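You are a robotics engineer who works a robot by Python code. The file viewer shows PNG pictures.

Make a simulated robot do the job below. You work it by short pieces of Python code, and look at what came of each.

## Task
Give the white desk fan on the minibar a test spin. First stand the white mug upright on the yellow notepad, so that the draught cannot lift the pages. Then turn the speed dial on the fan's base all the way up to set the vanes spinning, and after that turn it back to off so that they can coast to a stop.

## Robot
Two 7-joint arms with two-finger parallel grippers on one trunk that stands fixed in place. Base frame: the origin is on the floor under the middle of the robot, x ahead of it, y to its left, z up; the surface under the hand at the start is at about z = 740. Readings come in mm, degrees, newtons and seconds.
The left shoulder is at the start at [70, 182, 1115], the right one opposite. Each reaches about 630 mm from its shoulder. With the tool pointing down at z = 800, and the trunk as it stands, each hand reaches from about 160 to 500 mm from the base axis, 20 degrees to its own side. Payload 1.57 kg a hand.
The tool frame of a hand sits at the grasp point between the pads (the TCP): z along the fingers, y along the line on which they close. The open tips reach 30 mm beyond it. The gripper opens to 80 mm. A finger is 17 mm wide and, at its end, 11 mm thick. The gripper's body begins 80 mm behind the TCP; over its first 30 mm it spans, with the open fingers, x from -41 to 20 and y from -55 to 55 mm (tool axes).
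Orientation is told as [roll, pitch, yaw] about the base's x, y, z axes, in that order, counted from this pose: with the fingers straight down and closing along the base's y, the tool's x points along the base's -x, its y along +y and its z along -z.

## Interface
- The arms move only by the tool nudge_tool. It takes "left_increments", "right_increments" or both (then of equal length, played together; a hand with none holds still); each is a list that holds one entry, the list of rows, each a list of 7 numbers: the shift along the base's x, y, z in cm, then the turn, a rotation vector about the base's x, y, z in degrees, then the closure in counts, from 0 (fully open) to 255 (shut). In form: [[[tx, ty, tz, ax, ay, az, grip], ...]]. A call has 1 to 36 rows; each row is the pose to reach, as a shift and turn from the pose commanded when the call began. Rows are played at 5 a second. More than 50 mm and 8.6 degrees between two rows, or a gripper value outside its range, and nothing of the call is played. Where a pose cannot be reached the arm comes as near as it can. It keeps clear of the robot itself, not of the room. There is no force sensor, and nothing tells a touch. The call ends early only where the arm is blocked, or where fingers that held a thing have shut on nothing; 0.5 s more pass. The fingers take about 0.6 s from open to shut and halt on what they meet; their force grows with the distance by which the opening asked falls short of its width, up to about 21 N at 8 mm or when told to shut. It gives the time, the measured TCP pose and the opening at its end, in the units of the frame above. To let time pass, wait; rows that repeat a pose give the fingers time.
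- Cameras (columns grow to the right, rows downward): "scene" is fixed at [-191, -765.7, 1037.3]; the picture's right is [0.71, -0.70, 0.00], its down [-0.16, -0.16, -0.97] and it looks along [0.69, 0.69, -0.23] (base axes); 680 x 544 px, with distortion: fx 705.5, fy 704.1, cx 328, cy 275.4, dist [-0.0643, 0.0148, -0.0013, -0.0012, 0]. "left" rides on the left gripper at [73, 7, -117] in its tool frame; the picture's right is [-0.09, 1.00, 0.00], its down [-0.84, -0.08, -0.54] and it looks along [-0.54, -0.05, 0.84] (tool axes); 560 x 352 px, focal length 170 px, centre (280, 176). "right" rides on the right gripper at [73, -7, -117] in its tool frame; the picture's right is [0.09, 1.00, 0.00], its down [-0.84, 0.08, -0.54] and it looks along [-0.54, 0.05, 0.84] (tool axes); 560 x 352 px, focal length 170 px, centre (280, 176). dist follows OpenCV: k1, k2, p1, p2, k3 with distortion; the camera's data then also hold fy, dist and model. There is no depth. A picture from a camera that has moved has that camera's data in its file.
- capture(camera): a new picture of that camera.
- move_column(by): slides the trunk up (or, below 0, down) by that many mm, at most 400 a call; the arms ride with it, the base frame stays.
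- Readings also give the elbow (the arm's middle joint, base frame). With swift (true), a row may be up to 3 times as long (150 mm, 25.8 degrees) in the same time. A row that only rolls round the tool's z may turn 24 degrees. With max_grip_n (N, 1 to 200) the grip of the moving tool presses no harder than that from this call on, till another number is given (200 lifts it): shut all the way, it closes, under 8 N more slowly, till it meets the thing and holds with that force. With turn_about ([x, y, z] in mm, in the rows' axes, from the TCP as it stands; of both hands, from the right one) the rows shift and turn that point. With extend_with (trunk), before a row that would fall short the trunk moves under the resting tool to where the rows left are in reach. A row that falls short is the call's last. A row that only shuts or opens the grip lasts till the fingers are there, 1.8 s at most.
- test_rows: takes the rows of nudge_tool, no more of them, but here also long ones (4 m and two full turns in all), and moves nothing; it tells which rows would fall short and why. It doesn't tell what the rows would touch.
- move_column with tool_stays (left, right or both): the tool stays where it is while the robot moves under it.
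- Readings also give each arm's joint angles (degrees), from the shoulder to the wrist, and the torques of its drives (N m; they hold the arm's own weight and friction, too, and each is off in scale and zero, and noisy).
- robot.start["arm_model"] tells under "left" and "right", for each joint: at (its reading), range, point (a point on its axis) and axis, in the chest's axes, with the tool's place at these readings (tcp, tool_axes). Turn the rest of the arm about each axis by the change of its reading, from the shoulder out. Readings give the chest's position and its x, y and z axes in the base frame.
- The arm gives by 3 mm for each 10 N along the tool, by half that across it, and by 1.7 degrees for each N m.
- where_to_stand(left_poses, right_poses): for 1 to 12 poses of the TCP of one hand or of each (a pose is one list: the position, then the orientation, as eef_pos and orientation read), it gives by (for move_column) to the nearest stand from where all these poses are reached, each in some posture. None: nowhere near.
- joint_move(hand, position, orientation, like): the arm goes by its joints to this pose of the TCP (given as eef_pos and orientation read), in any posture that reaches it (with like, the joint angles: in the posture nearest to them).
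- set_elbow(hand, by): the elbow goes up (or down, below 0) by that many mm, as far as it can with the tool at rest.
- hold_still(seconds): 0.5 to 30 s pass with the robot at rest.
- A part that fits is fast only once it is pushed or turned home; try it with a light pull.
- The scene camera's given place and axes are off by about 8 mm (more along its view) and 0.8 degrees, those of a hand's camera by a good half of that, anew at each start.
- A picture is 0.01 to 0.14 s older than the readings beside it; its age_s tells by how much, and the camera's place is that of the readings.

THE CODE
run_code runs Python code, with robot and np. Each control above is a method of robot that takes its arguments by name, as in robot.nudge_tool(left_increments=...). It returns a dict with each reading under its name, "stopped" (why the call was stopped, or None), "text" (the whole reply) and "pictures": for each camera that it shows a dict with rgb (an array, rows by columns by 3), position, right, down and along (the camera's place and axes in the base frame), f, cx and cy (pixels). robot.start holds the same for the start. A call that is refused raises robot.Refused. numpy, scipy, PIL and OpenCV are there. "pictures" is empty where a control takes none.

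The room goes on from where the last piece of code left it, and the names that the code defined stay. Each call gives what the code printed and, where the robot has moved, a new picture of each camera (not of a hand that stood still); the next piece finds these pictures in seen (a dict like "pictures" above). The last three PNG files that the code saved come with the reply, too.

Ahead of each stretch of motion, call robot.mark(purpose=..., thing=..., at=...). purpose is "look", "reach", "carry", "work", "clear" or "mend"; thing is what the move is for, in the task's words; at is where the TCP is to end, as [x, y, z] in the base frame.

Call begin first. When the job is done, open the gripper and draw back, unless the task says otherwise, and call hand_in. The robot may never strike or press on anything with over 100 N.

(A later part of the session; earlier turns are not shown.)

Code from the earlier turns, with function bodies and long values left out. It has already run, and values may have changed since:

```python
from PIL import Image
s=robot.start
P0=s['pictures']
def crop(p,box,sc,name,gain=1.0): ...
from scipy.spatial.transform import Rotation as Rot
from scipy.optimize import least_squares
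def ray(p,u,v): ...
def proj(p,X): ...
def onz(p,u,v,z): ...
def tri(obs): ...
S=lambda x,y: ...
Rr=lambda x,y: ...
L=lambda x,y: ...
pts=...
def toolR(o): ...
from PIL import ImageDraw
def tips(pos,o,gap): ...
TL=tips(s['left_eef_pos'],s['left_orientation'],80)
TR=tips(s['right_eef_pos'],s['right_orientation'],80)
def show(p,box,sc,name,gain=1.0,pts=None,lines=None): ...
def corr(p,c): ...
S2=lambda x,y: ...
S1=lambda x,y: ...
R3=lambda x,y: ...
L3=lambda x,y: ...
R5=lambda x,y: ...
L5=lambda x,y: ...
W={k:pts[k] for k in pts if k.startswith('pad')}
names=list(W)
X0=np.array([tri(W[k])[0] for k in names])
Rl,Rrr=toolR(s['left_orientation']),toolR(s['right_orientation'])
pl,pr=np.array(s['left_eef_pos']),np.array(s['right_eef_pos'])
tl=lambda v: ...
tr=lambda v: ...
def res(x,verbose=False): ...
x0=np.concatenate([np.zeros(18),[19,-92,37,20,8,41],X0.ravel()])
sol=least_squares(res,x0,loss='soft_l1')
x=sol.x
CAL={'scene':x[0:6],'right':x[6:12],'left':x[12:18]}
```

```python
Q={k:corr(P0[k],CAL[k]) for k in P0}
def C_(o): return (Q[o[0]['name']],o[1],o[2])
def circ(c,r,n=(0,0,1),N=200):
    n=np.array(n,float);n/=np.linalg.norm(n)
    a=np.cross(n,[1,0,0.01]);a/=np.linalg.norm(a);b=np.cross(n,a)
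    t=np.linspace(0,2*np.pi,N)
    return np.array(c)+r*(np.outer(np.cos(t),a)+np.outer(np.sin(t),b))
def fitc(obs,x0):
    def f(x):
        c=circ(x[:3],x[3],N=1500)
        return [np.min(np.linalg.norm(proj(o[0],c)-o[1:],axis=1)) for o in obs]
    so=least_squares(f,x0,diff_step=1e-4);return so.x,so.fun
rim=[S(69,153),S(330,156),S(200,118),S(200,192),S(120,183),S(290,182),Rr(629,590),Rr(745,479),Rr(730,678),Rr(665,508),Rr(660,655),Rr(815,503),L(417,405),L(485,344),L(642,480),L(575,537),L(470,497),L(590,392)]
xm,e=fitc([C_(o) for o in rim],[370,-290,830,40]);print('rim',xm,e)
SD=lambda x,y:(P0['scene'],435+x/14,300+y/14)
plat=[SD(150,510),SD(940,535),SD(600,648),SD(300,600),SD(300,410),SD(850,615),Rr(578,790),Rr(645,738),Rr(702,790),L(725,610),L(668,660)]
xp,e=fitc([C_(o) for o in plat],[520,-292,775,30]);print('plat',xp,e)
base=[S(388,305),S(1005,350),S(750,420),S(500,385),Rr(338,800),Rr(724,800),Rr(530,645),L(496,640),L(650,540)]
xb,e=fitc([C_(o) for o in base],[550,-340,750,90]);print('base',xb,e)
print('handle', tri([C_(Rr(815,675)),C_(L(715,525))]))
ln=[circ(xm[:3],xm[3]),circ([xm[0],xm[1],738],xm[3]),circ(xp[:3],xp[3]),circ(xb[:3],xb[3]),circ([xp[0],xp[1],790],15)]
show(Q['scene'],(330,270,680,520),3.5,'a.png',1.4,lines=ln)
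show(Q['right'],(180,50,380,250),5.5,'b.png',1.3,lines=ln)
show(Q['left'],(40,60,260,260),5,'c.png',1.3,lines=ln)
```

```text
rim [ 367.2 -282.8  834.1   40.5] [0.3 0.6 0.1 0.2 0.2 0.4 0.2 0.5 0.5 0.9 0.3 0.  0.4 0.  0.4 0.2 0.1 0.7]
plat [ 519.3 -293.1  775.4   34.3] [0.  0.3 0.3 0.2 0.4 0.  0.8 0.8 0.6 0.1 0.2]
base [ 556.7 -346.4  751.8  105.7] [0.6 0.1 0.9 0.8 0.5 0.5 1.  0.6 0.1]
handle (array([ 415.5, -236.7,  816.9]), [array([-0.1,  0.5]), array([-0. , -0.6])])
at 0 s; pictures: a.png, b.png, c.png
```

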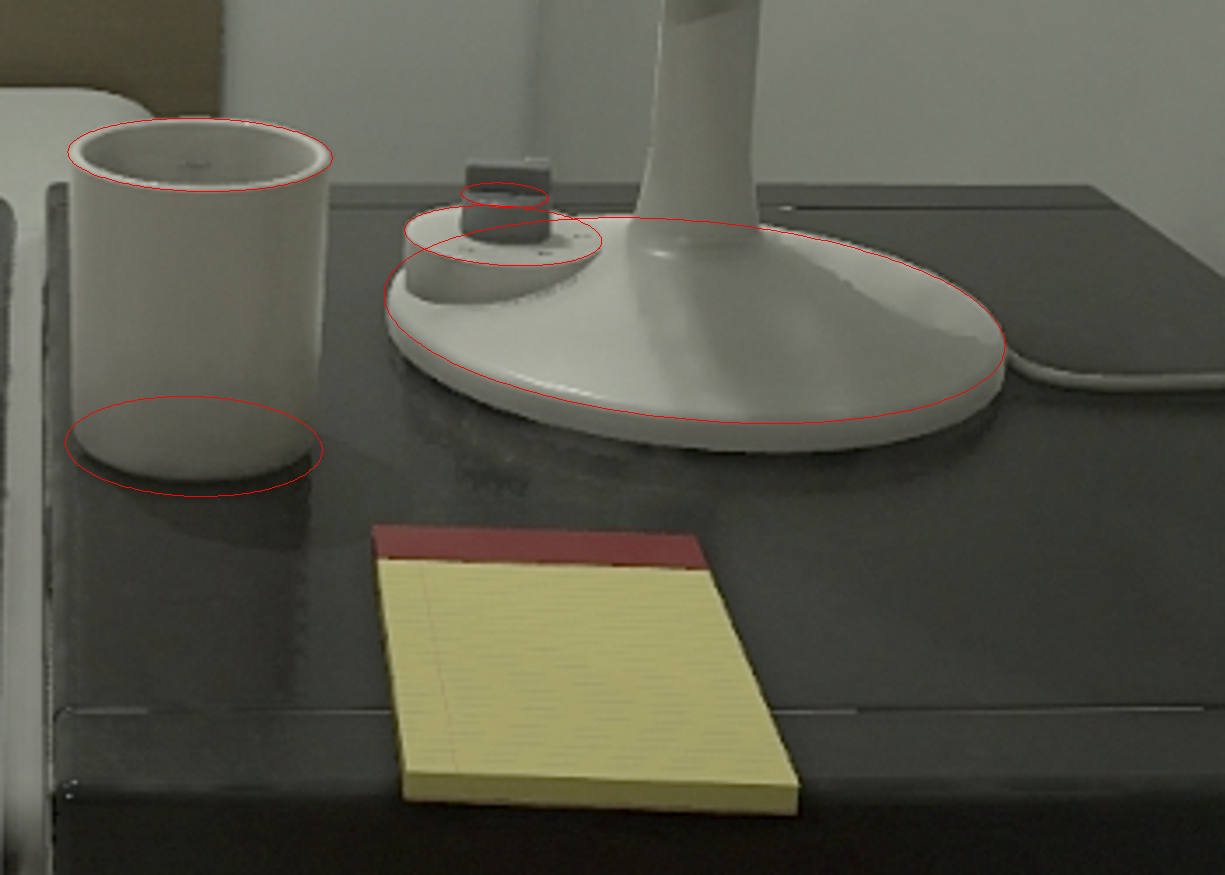

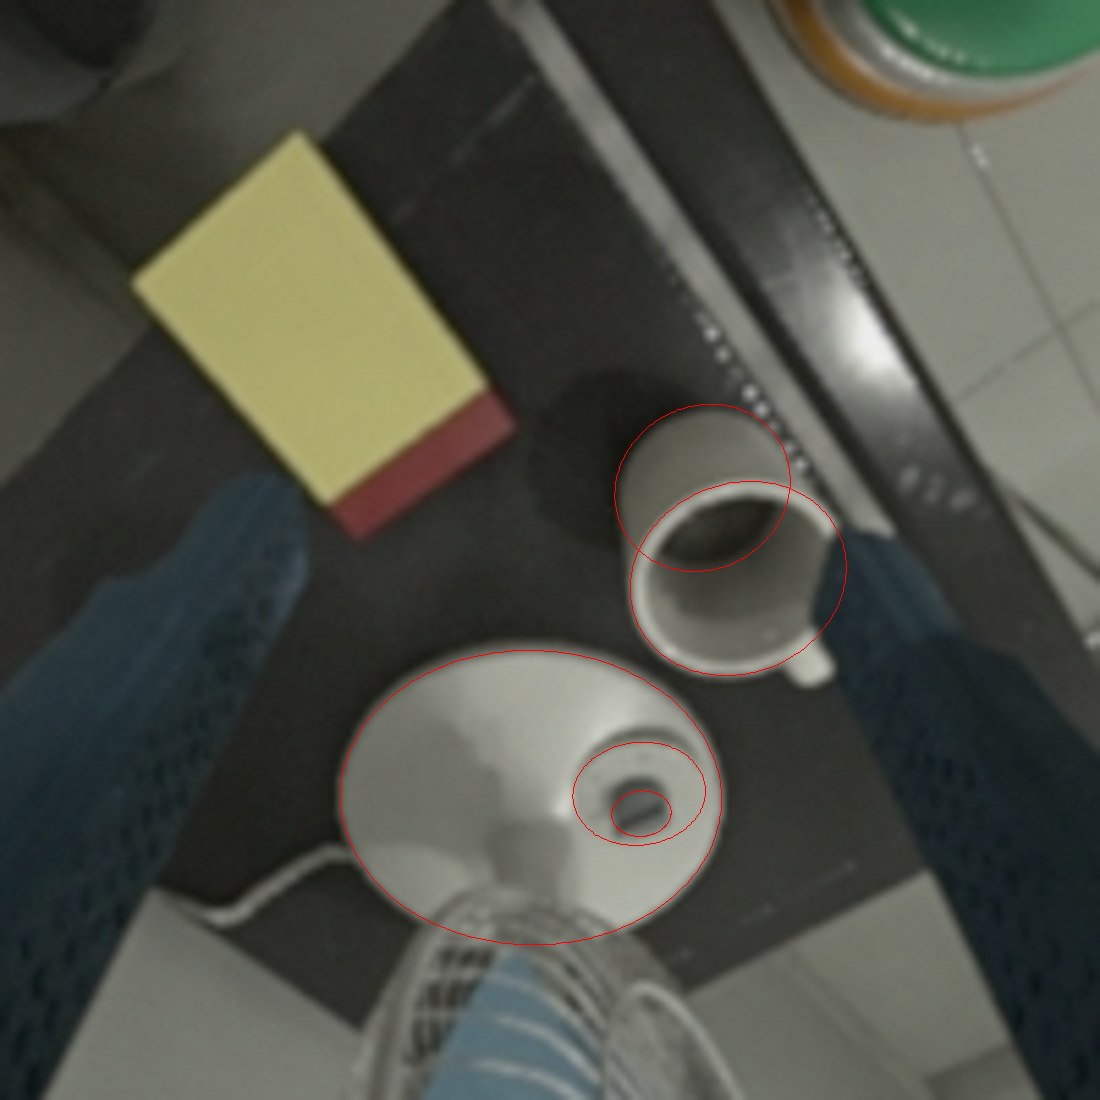

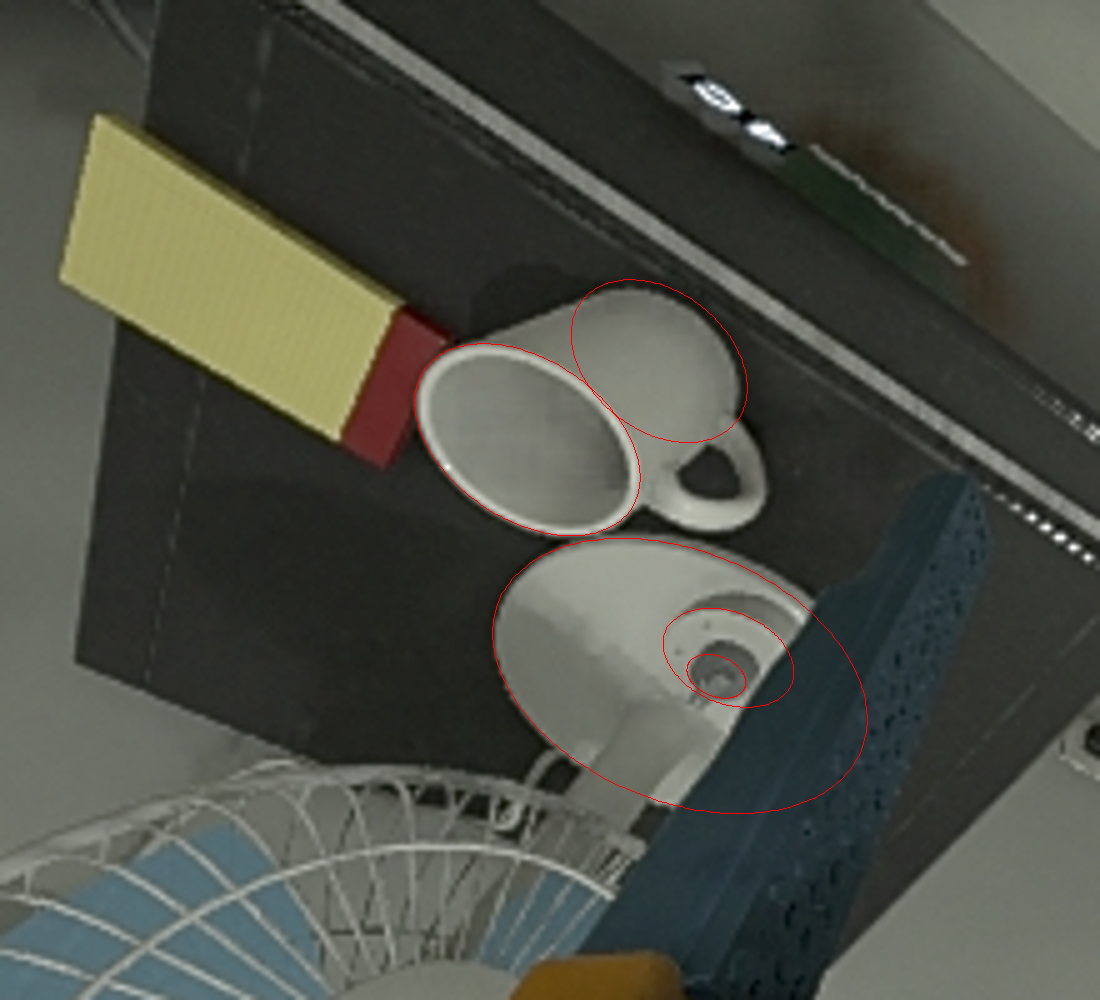

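```python
for o in [SD(860,523),SD(710,594),SD(398,577)]:
    X=onz(*C_(o),775.4);d=X-xp[:3];print(X,np.hypot(*d[:2]),np.degrees(np.arctan2(d[1],d[0])))
for o in [L(679,653),L(708,625)]:
    X=onz(*C_(o),775.4);d=X-xp[:3];print(X,np.hypot(*d[:2]),np.degrees(np.arctan2(d[1],d[0])))
for o in [SD(395,243),SD(733,262),SD(400,218),SD(735,232)]:
    print(onz(*C_(o),801))
d=xp[:3]-xb[:3];print(np.degrees(np.arctan2(d[1],d[0])),np.hypot(*d[:2]))
show(Q['scene'],(420,10,680,410),3,'a.png',1.4)
show(Q['left'],(0,170,220,352),5,'c.png',1.3)
show(Q['right'],(230,160,340,270),10,'b.png',1.3)
```

```text
[ 538.3 -313.7  775.4] 28.035107241174735 -47.42227343325752
[ 512.  -315.5  775.4] 23.602442673403527 -108.0199769907452
[ 496.7 -293.8  775.4] 22.595015765085105 -178.2633210153457
[ 512.  -318.4  775.4] 26.352824344842713 -106.04953041033491
[ 495.5 -294.9  775.4] 23.880977971013493 -175.5375796709021
[ 508.7 -283.6  801. ]
[ 524.8 -307.9  801. ]
[ 515.5 -279.4  801. ]
[ 532.8 -302.7  801. ]
125.09021331454979 65.09267087894193
at 0 s; pictures: a.png, c.png, b.png
```

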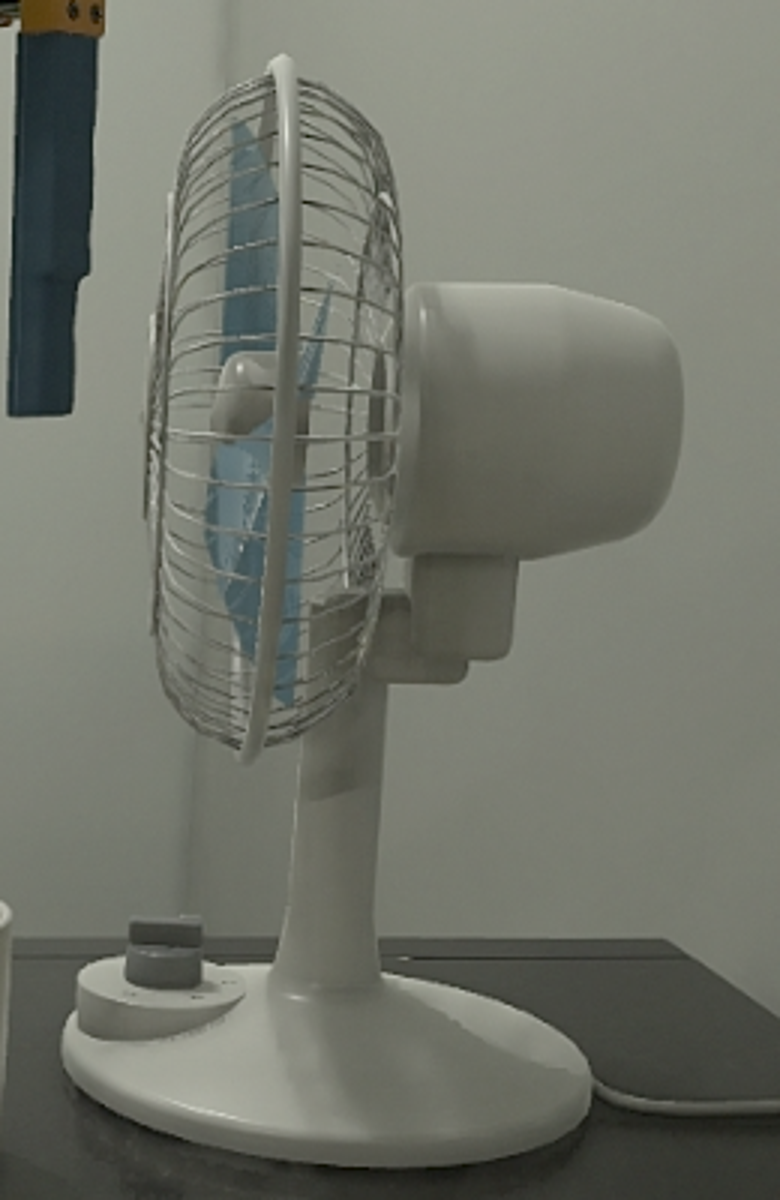

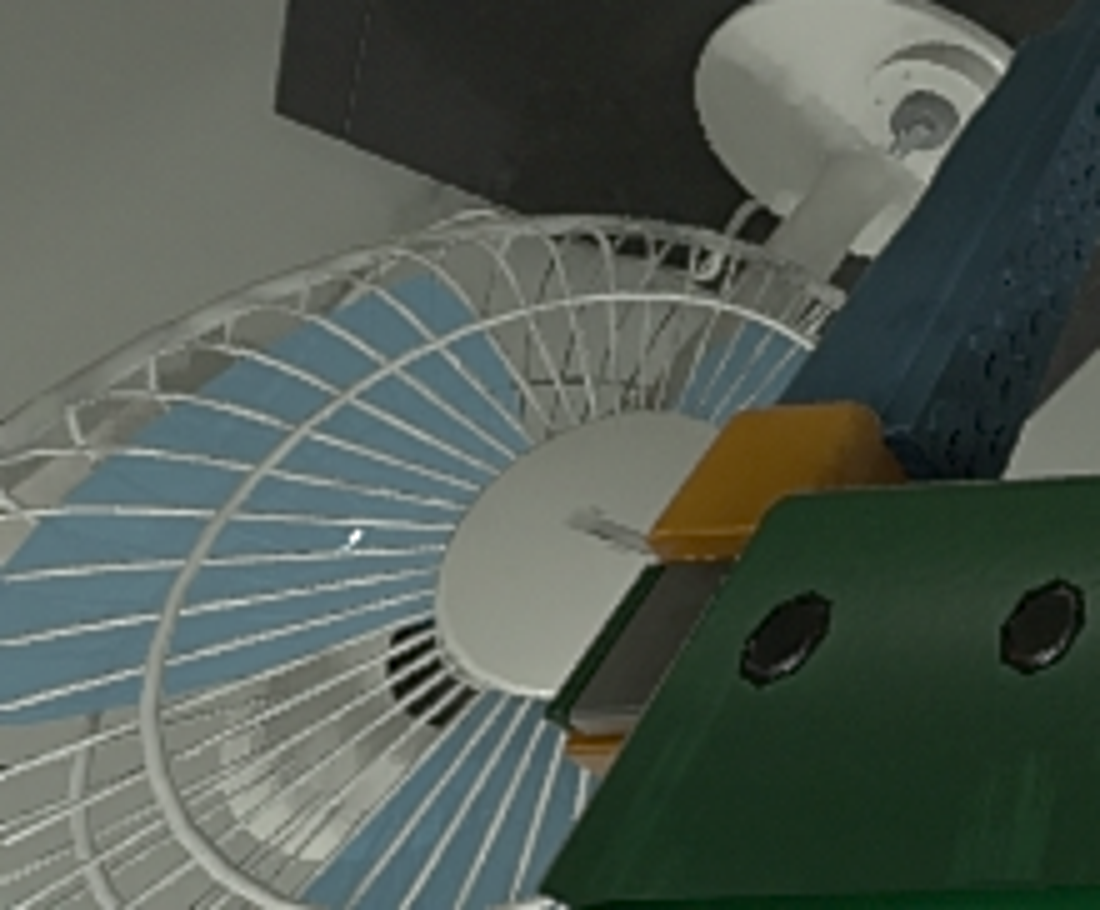

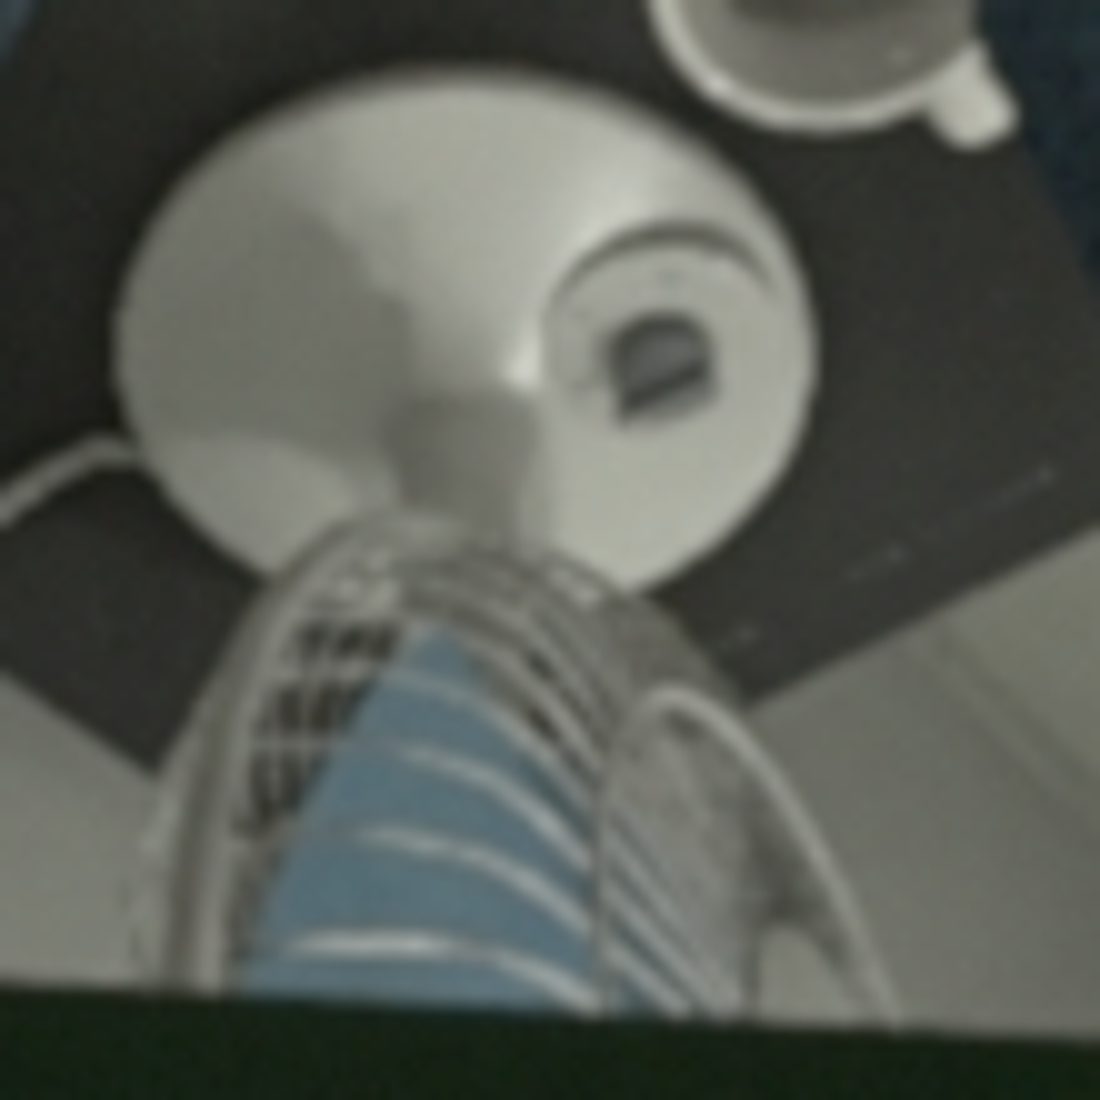

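```python
SG=lambda x,y:(Q['scene'],420+x/3,10+y/3)
LG=lambda x,y:(Q['left'],x/5,170+y/5)
RG=lambda x,y:(Q['right'],230+x/10,160+y/10)
ring=[SG(281,62),SG(291,200),SG(286,400),SG(272,600),SG(248,757),LG(200,330),LG(450,224),RG(400,525),RG(245,700),RG(205,950)]
mid=[SG(169,192),SG(153,635),LG(640,296),LG(450,335),LG(250,480),LG(152,700),LG(230,885),LG(790,335),RG(680,693),RG(800,800),RG(885,1000)]
hub=[SG(152,313),SG(144,518),LG(437,600),LG(650,408),LG(520,455),LG(520,697)]
def gm(x):
    f=np.array([np.cos(np.radians(x[3])),np.sin(np.radians(x[3])),np.radians(x[9])]);c=x[:3]
    return circ(c,x[4],f,3000),circ(c+f*x[5],x[6],f,3000),circ(c+f*x[7],x[8],f,3000)
def f_(x):
    return np.array([np.min(np.linalg.norm(proj(o[0],c)-o[1:],axis=1)) for c,ob in zip(gm(x),[ring,mid,hub]) for o in ob])
so=least_squares(f_,[542,-326,1010,125,135,45,90,50,40,0.5],diff_step=1e-3);xg=so.x;print(xg,so.fun)
show(Q['scene'],(420,10,680,410),3,'a.png',1.4,lines=list(gm(xg)))
show(Q['left'],(0,170,220,352),5,'c.png',1.3,lines=list(gm(xg)))
DIAL=np.array([519.6,-293.3,790.])
def dialpose(az,th,back=22,D=None):
    D=DIAL if D is None else D
    o=[0,-th,az-180];R=toolR(o)
    return np.concatenate([D-back*R[:,2],o])
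for th in (55,62):
  for lo in (115,110,105,100,95):
    r=robot.where_to_stand(right_poses=[dialpose(a,th).tolist() for a in np.linspace(lo+122,lo,7)])
    print(th,lo,r['text'])
```

```text
[ 537.6 -320.3 1005.5  120.2  130.7   43.5   85.1   49.    41.3   -0.2] [2.5 0.6 1.5 0.6 2.6 3.8 1.3 0.2 1.4 1.7 0.  1.1 1.4 0.6 0.3 0.4 0.2 1.  0.2 1.5 1.7 0.  0.3 0.8 0.2 0.3 0.8]
55 115 by: None
55 110 by: None
55 105 by: None
55 100 by: None
55 95 by: None
62 115 by: None
62 110 by: None
62 105 by: None
62 100 by: None
62 95 by: None
at 0 s; pictures: scene, a.png, c.png
```

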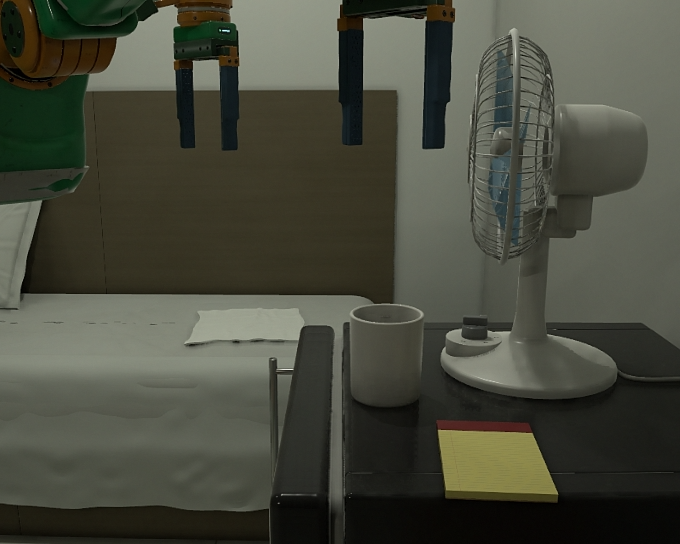

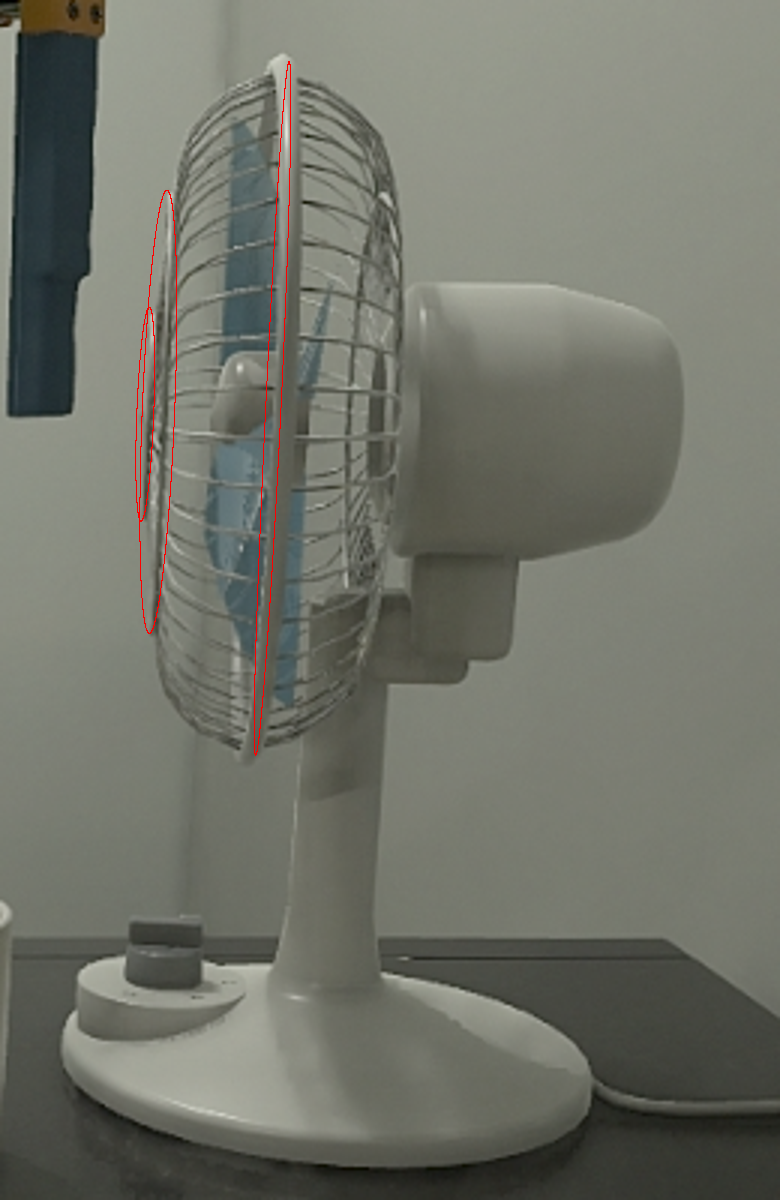

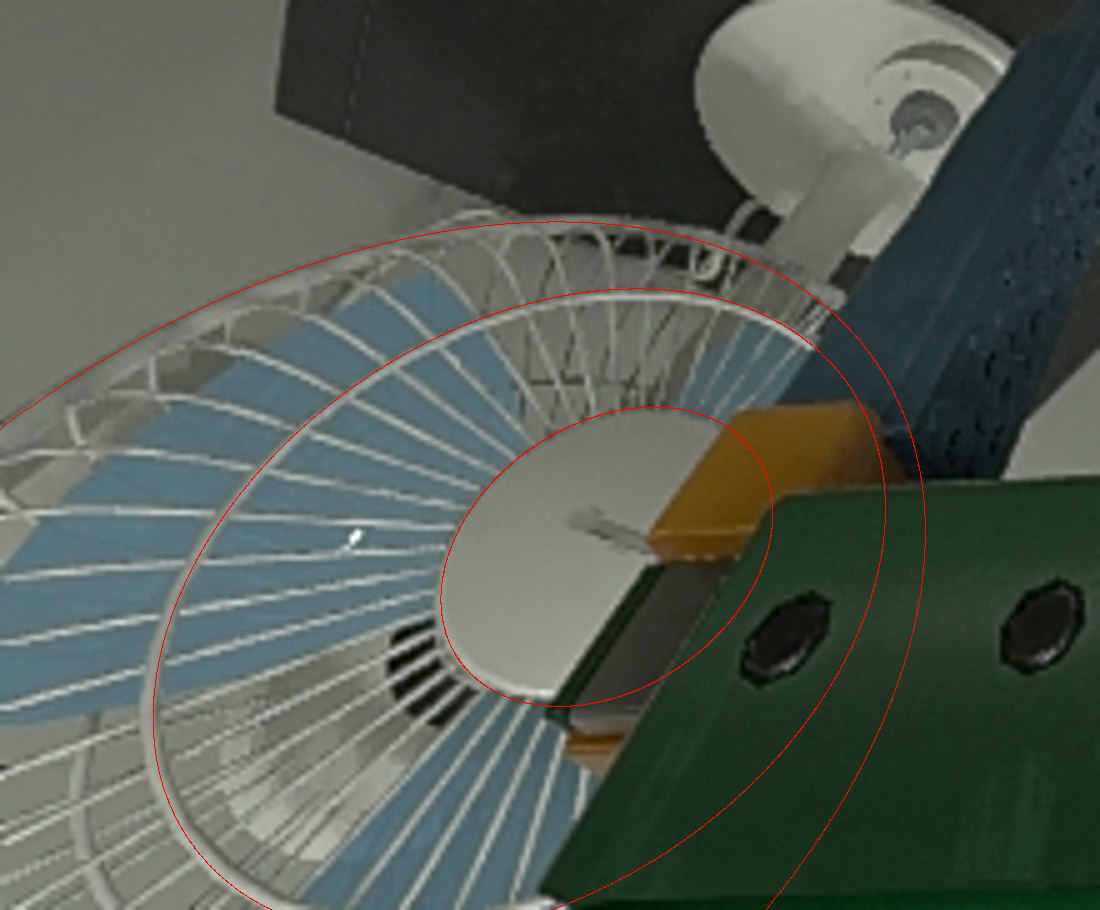

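```python
def segd(P,q):
    a,b=P[:-1],P[1:];ab=b-a;t=np.clip(((q-a)*ab).sum(1)/np.maximum((ab*ab).sum(1),1e-12),0,1)
    return np.min(np.linalg.norm(a+ab*t[:,None]-q,axis=1))
def f_(x):
    return np.array([segd(proj(o[0],c),np.array(o[1:])) for c,ob in zip(gm(x),[ring,mid,hub]) for o in ob])
so=least_squares(f_,[538,-320,1005,125.5,132,42,85,47,40,0.0]);xg=so.x;print(xg,so.fun)
import time
t=time.time()
for th in (45,55,62,70):
    out=[]
    for a in (235,230,225,220,215,205,165,125,115,110,105,100):
        r=robot.where_to_stand(right_poses=[dialpose(a,th).tolist()]);out.append((a,r.get('by')))
    print(th,out)
print(time.time()-t)
```

```text
[ 537.8 -314.  1004.6  125.1  131.9   37.7   85.    42.9   41.     0.1] [0.1 0.3 0.4 0.2 0.2 1.5 2.5 0.4 0.3 1.1 0.5 0.2 0.7 0.2 0.4 0.3 0.4 1.3 0.3 1.  0.4 0.1 0.  0.1 0.1 0.2 0.2]
45 [(235, None), (230, None), (225, None), (220, -100.0), (215, -100.0), (205, -100.0), (165, 0.0), (125, -100.0), (115, -100.0), (110, -100.0), (105, None), (100, None)]
55 [(235, None), (230, None), (225, -200.0), (220, -200.0), (215, -200.0), (205, -200.0), (165, 0.0), (125, -200.0), (115, -200.0), (110, -200.0), (105, None), (100, None)]
62 [(235, None), (230, None), (225, -200.0), (220, -200.0), (215, -200.0), (205, -200.0), (165, 0.0), (125, -200.0), (115, -200.0), (110, -200.0), (105, None), (100, None)]
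70 [(235, None), (230, None), (225, -200.0), (220, -200.0), (215, -200.0), (205, -200.0), (165, -100.0), (125, -200.0), (115, -200.0), (110, -200.0), (105, None), (100, None)]
6.047824859619141
at 0 s; pictures: scene
```

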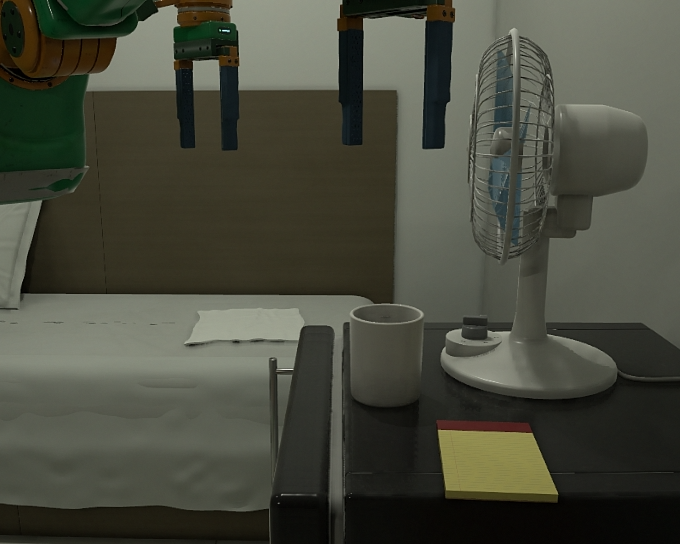

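```python
from scipy.interpolate import PchipInterpolator
cmd=np.array([278.0,-360.6,1047.2,0,0,0,0.])  # pos, rpy, grip
G=lambda gap:float(np.clip(255*(1-gap/80),0,255))
def path(wps,start=None,v=32,w=6.0,slow_end=1.0):
    Wp=np.array([cmd if start is None else start]+list(wps),float)
    seg=[max(np.linalg.norm(b[:3]-a[:3])/v,np.degrees(Rot.from_matrix(toolR(b[3:6])@toolR(a[3:6]).T).magnitude())/w,1e-3) for a,b in zip(Wp[:-1],Wp[1:])]
    seg[-1]*=slow_end
    t=np.r_[0,np.cumsum(seg)];I=PchipInterpolator(t,Wp,axis=0)
    n=int(np.ceil(t[-1]))+2
    sp=np.minimum(1,np.minimum(np.arange(1,n+1),np.arange(n,0,-1))/3.)
    return I(np.cumsum(sp)/sp.sum()*t[-1])
def rows(P):
    R0=toolR(cmd[3:6])
    return [[[*((p[:3]-cmd[:3])/10).tolist(),*Rot.from_matrix(toolR(p[3:6])@R0.T).as_rotvec(degrees=True).tolist(),float(np.clip(p[6],0,255))] for p in P]]
def go(P,**kw):
    global cmd,last
    last=robot.nudge_tool(right_increments=rows(P),**kw);cmd=np.array(P[-1],float)
    print('stopped',last['stopped'],'cmd',cmd)
    print('\n'.join(l for l in last['text'].split('\n') if not l.startswith('left')))
    return last
fg=np.array([np.cos(np.radians(125.1)),np.sin(np.radians(125.1)),0]);cg=xg[:3]
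GP=np.vstack([circ(cg+fg*a,r,fg,120) for a,r in [(-45,85),(-35,118),(-18,130),(0,137),(12,132),(22,126),(30,117),(36,102),(40,85),(43,62),(46,41),(46,20)]])
def clear(p,pts_=None):
    pts_=GP if pts_ is None else pts_
    X=(pts_-p[:3])@toolR(p[3:6])
    def box(lo,hi): return np.linalg.norm(np.maximum(0,np.maximum(np.array(lo)-X,X-np.array(hi))),axis=1).min()
    hw=(80*(1-p[6]/255))/2+16
    zc=np.clip(X[:,2],-210,-150)
    return np.array([box([-9,-hw,-80],[9,hw,30]),box([-41,-55,-130],[25,55,-80]),np.sqrt(X[:,0]**2+X[:,1]**2+(X[:,2]-zc)**2).min()-45,np.linalg.norm(X-[73,-7,-117],axis=1).min()-28])
MUG=np.array([367.2,-282.8]);PAD=np.array([315.,-455.5])
def mugpose(c,yaw,z,g):
    a=np.radians(270+yaw);return np.array([c[0]+37.6*np.cos(a),c[1]+37.6*np.sin(a),z,0,0,yaw,g])
A=path([mugpose(MUG,-40,885,G(40)),mugpose(MUG,-40,826,G(40))],slow_end=1.6)
print(len(A),np.min([clear(p) for p in A],0))
B=path([mugpose(MUG,-40,856,255),mugpose((MUG+PAD)/2,-17,872,255),mugpose(PAD,5,858,255),mugpose(PAD,5,835,255)],start=A[-1])
print(len(B),np.min([clear(p) for p in B],0))
for th in(55,58,62,65): print(th,[(a,clear(np.r_[dialpose(a,th),G(46)]).min().round()) for a in(200,195,190,180,160,130)])
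seq=[A[len(A)//2],A[-1],B[len(B)//2],B[-1],mugpose(PAD,5,890,G(40)),np.r_[dialpose(192,62,110),G(46)]]+[np.r_[dialpose(a,62),G(46)] for a in(192,175,160,145,127,160,196)]
print(robot.test_rows(right_increments=rows(seq))['text'])
```

```text
12 [ 82.1  48.7  48.4 138.6]
12 [ 79.1  34.1  42.4 130.4]
55 [(200, np.float64(5.0)), (195, np.float64(8.0)), (190, np.float64(10.0)), (180, np.float64(17.0)), (160, np.float64(32.0)), (130, np.float64(55.0))]
58 [(200, np.float64(11.0)), (195, np.float64(13.0)), (190, np.float64(16.0)), (180, np.float64(23.0)), (160, np.float64(38.0)), (130, np.float64(61.0))]
62 [(200, np.float64(18.0)), (195, np.float64(20.0)), (190, np.float64(23.0)), (180, np.float64(30.0)), (160, np.float64(45.0)), (130, np.float64(68.0))]
65 [(200, np.float64(24.0)), (195, np.float64(26.0)), (190, np.float64(29.0)), (180, np.float64(36.0)), (160, np.float64(51.0)), (130, np.float64(72.0))]
every row is in reach
at 0 s; pictures: scene
```

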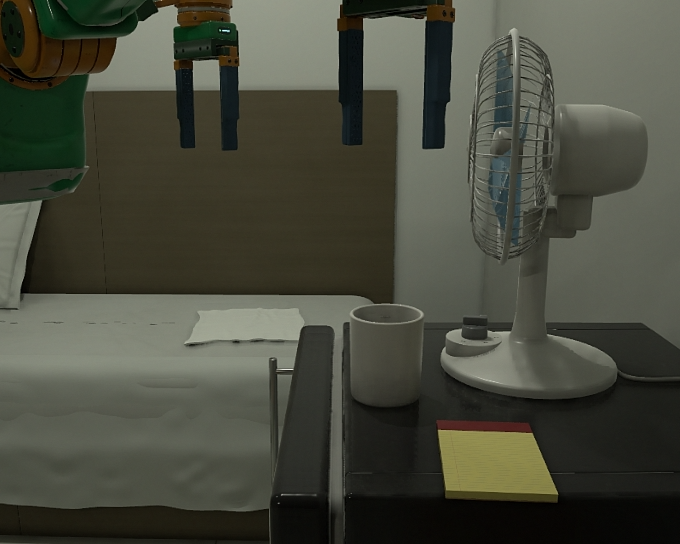

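```python
robot.mark(purpose="reach",thing="white mug",at=A[-1][:3].tolist())
go(A)
```

```text
stopped None cmd [ 343.  -311.6  826.     0.     0.   -40.   127.5]
time: 3.0
right_eef_pos: [343.6, -312.5, 825.1]
right_orientation: [-0.2, -0.1, -40.0]
right_finger_gap: 40.9
right_joint angles: [-56.7, 126.4, 18.5, 98.1, 108.3, -46.2, 64.7]
right_joint torques: [6.51, 1.8, 1.94, -0.73, -0.08, 0.06, 0.02]
right_elbow: [193.1, -355.3, 1171.0]
right joints allow a turn about the tool's z of: [130.0, -240.0]
trunk travel left (down, up): [-753.0, 187.0]
chest position: [3.3, -2.0, 1114.5]
chest axes: [[1.0, 0.0, -0.0027], [0.0, 1.0, 0.0017], [0.0027, -0.0017, 1.0]]
at 3 s; pictures: scene, right
```

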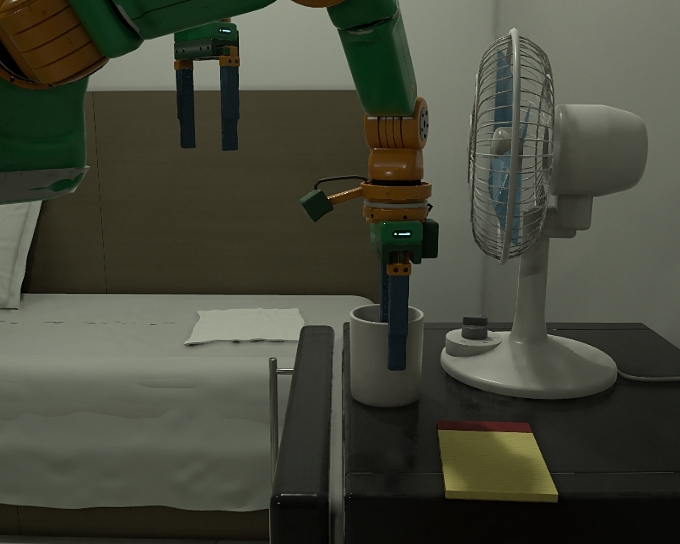

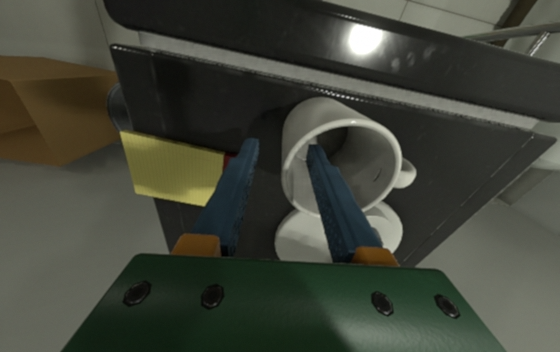

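```python
def cur(k):
    p=corr(seen[k],CAL[k]);return p
P1={k:dict(seen[k]) for k in seen}
XW=dict(zip(names,x[24:].reshape(-1,3)))
padl=[XW[k] for k in('padFL','padFR','padBR','padBL','padFL')]
ln=[circ(xm[:3],xm[3]),circ(xp[:3],xp[3]),circ(xb[:3],xb[3]),padl]
show(cur('right'),(100,60,460,290),3.5,'a.png',1.3,lines=ln+tips(last['right_eef_pos'],last['right_orientation'],41))
show(cur('scene'),(280,80,480,420),3.5,'b.png',1.5,lines=ln+tips(last['right_eef_pos'],last['right_orientation'],41))
R=toolR(last['right_orientation']);p=np.array(last['right_eef_pos'])
for uv in[(300,202),(315,222),(333,208),(317,189),(315,181),(439,224),(437,257),(432,190),(360,190),(364,125),(428,120)]:
    o,d=ray(cur('scene'),*uv);t=((p-o)@R[:,1])/(d@R[:,1]);print(uv,(o+t*d-p)@R)
```

```text
(300, 202) [  94.6   -0.  -135.3]
(315, 222) [  80.1   -0.  -115.5]
(333, 208) [  62.3    0.  -129.1]
(317, 189) [  77.9    0.  -147.9]
(315, 181) [  79.8   -0.  -155.6]
(439, 224) [ -43.8   -0.  -111.9]
(437, 257) [-42.8  -0.  -78.3]
(432, 190) [ -35.7   -0.  -145.9]
(360, 190) [  35.8   -0.  -146.5]
(364, 125) [  32.4    0.  -209. ]
(428, 120) [ -29.9   -0.  -213.7]
at 3 s; pictures: a.png, b.png
```

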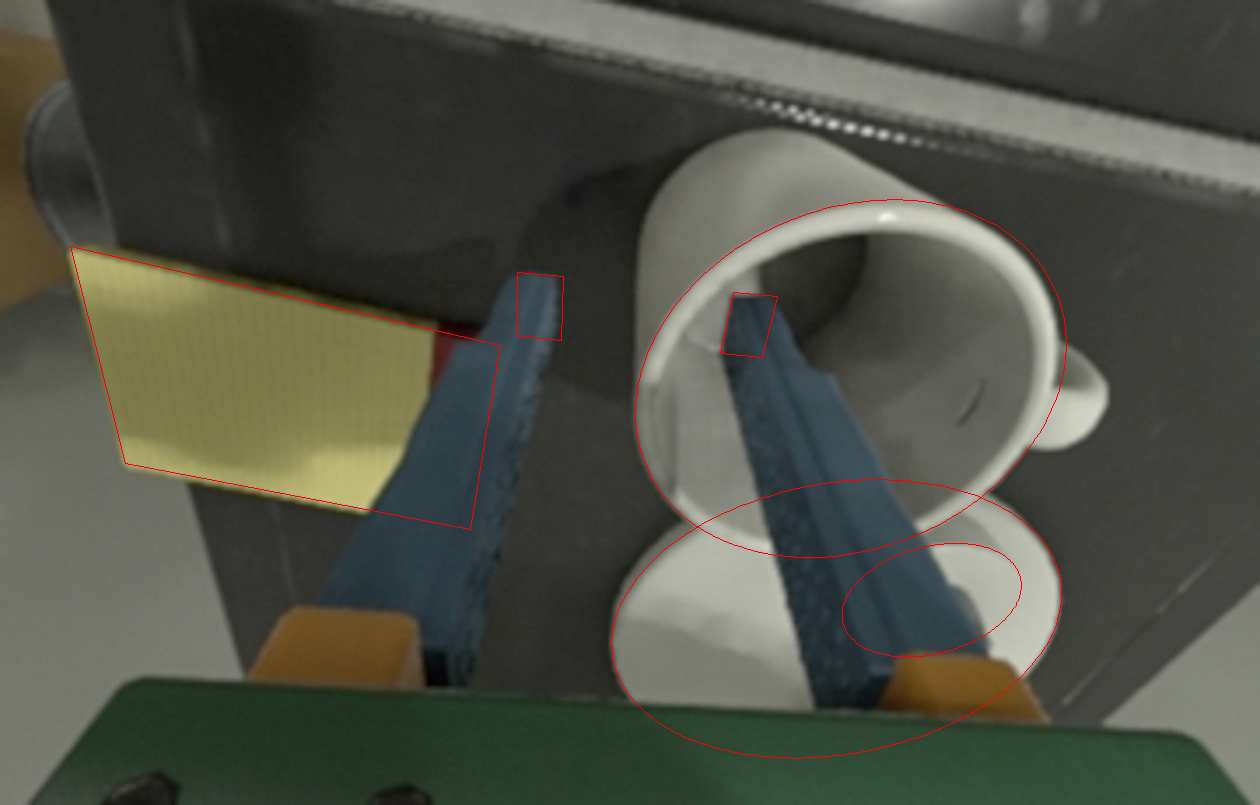

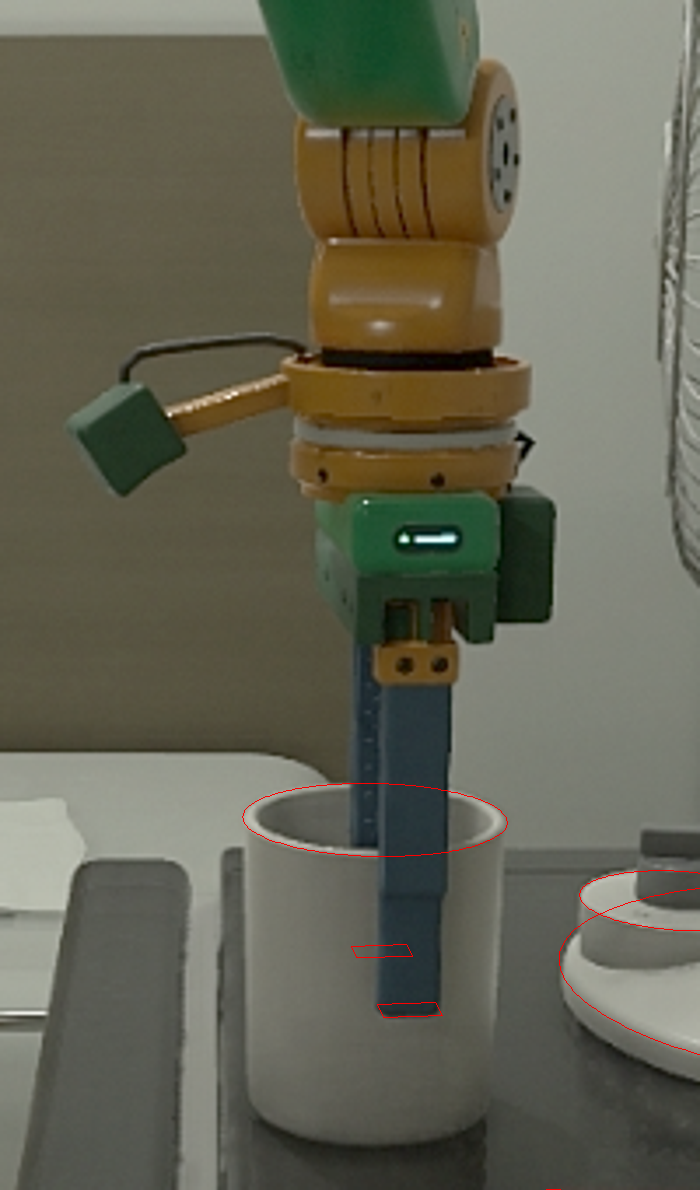

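```python
c=cmd.copy();c[6]=255
go([c])
if 1.5<last['right_finger_gap']<9:
    robot.mark(purpose="carry",thing="white mug",at=mugpose(PAD,5,833.5,255)[:3].tolist())
    B=path([mugpose(MUG,-40,850,255),mugpose((MUG+PAD)/2,-17,872,255),mugpose(PAD,5,852,255)],v=25,w=5)
    go(B)
```

```text
stopped None cmd [ 343.  -311.6  826.     0.     0.   -40.   255. ]
time: 3.8
right_eef_pos: [342.4, -312.3, 827.7]
right_orientation: [0.4, 0.0, -39.8]
right_finger_gap: 5.5
right_joint angles: [-56.3, 125.9, 18.5, 98.4, 108.3, -46.2, 64.4]
right_joint torques: [5.29, 1.73, 1.36, -0.49, -0.1, -0.37, -0.06]
right_elbow: [194.3, -355.3, 1169.8]
right joints allow a turn about the tool's z of: [130.0, -240.0]
trunk travel left (down, up): [-753.0, 187.0]
chest position: [3.0, -1.7, 1114.5]
chest axes: [[1.0, 0.0001, -0.0024], [-0.0001, 1.0, 0.0014], [0.0024, -0.0014, 1.0]]
stopped None cmd [ 318.3 -493.   852.     0.     0.     5.   255. ]
time: 7.3
right_eef_pos: [317.7, -490.1, 852.2]
right_orientation: [-0.2, -0.1, 5.3]
right_finger_gap: 5.5
right_joint angles: [-63.6, 110.6, 26.2, 53.8, 122.4, -65.5, -33.0]
right_joint torques: [5.49, 4.45, 2.61, -1.56, 0.17, -0.13, -0.02]
right_elbow: [156.2, -382.2, 1133.0]
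right joints allow a turn about the tool's z of: [220.0, -140.0]
trunk travel left (down, up): [-753.0, 187.0]
chest position: [3.2, -2.4, 1114.7]
chest axes: [[1.0, 0.0, -0.0027], [0.0, 1.0, 0.0029], [0.0027, -0.0029, 1.0]]
at 7 s; pictures: scene, right
```

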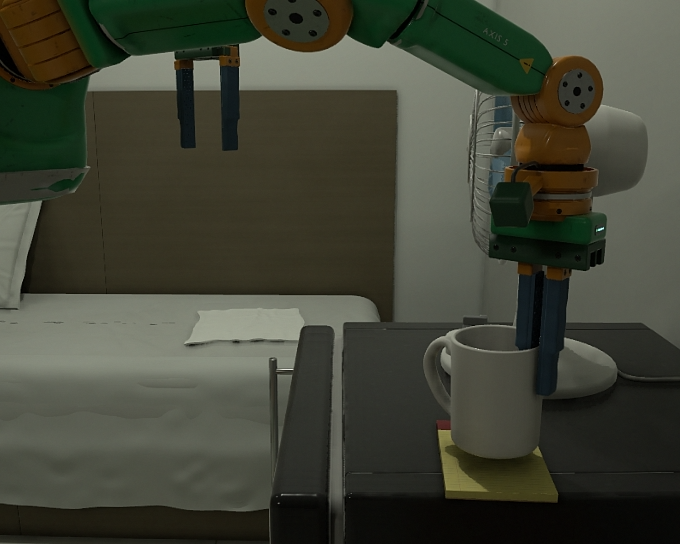

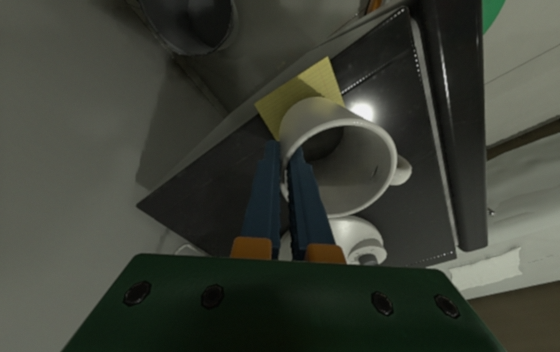

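```python
P2={k:dict(seen[k]) for k in seen}
ln=[circ([*PAD,860],40.3),circ([*PAD,770],37),circ([*PAD,746.7],37),padl]
show(cur('right'),(200,40,440,280),4.5,'a.png',1.3,lines=ln+[circ(xp[:3],xp[3])])
show(cur('scene'),(400,290,600,520),5,'b.png',1.5,lines=ln+tips(last['right_eef_pos'],last['right_orientation'],5.5))
```

```text
at 7 s; pictures: a.png, b.png
```

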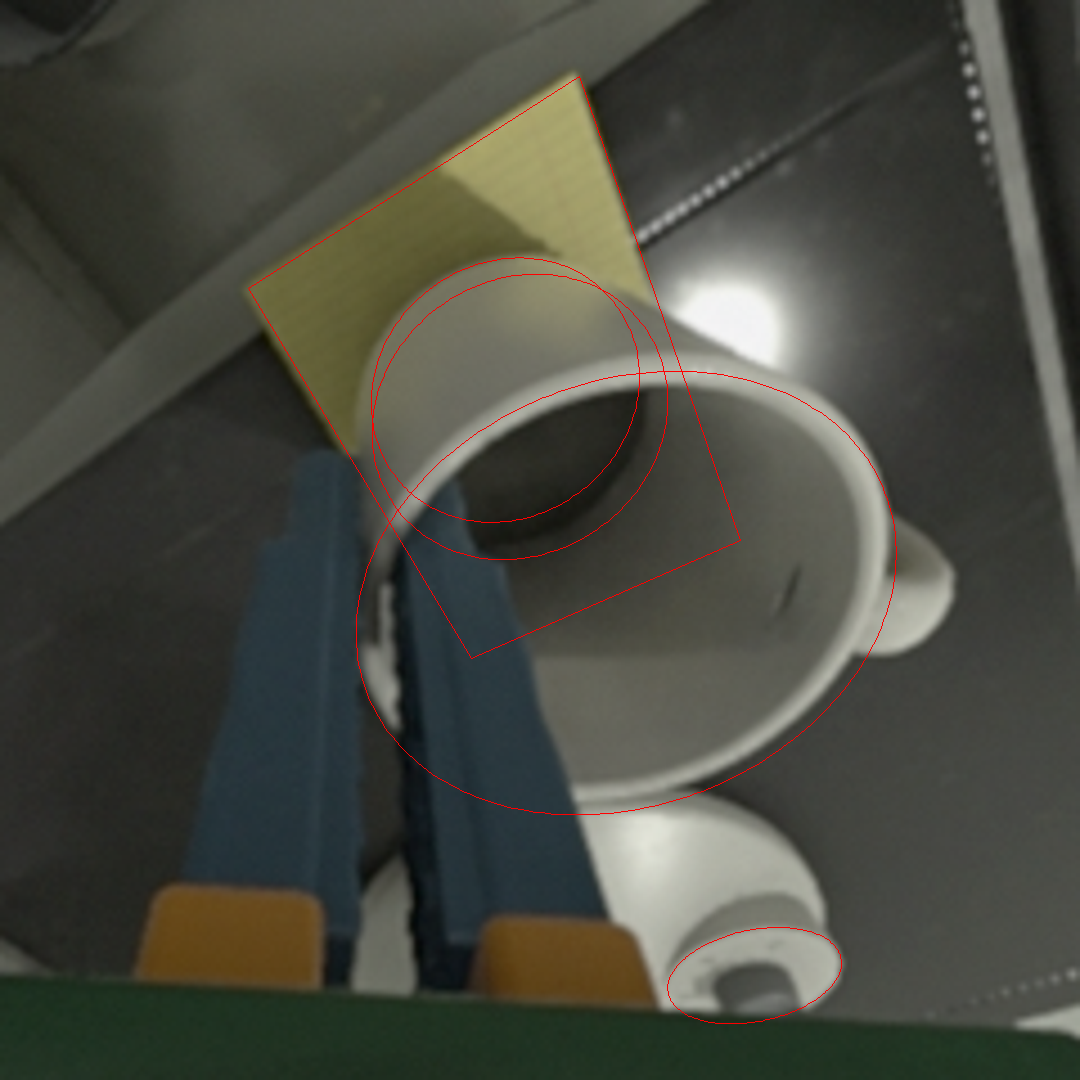

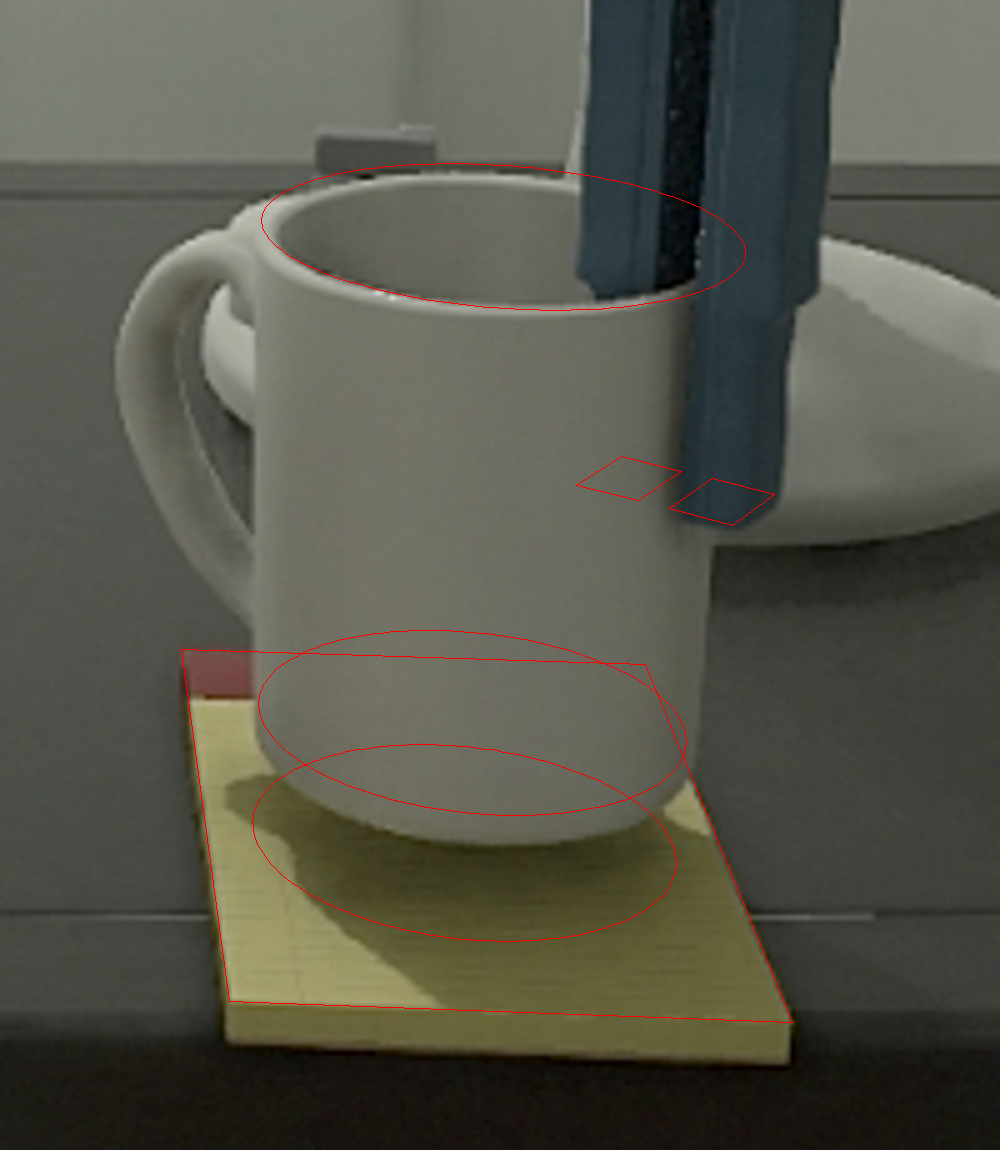

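```python
go(path([mugpose(PAD,5,833.5,255)],v=8))
robot.mark(purpose="clear",thing="white mug",at=mugpose(PAD,5,888,0)[:3].tolist())
c=cmd.copy();c[6]=G(36)
go(np.vstack([c,path([mugpose(PAD,5,888,G(36))],start=c)]))
```

```text
stopped None cmd [ 318.3 -493.   833.5    0.     0.     5.   255. ]
time: 8.5
right_eef_pos: [316.5, -489.4, 835.2]
right_orientation: [0.4, -0.1, 5.2]
right_finger_gap: 5.5
right_joint angles: [-66.3, 119.1, 7.4, 50.1, 146.9, -57.6, -42.8]
right_joint torques: [4.74, 3.26, 1.06, -1.88, 0.0, -0.24, -0.03]
right_elbow: [177.0, -371.2, 1138.4]
right joints allow a turn about the tool's z of: [220.0, -130.0]
trunk travel left (down, up): [-753.0, 187.0]
chest position: [2.6, -3.7, 1116.8]
chest axes: [[1.0, 0.0, -0.0026], [0.0, 1.0, 0.0025], [0.0026, -0.0025, 1.0]]
stopped None cmd [ 318.3 -493.   888.     0.     0.     5.   140.2]
time: 10.8
right_eef_pos: [317.8, -492.8, 888.3]
right_orientation: [-0.2, 0.2, 5.3]
right_finger_gap: 35.7
right_joint angles: [-48.2, 119.2, -0.1, 55.5, 139.7, -64.2, -38.4]
right_joint torques: [5.19, 5.21, 1.6, -1.73, -0.05, 0.0, -0.02]
right_elbow: [163.2, -373.9, 1170.1]
right joints allow a turn about the tool's z of: [220.0, -140.0]
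trunk travel left (down, up): [-753.0, 187.0]
chest position: [2.5, -3.6, 1116.7]
chest axes: [[1.0, 0.0, -0.0025], [0.0, 1.0, 0.0023], [0.0025, -0.0023, 1.0]]
at 11 s; pictures: scene, right
```

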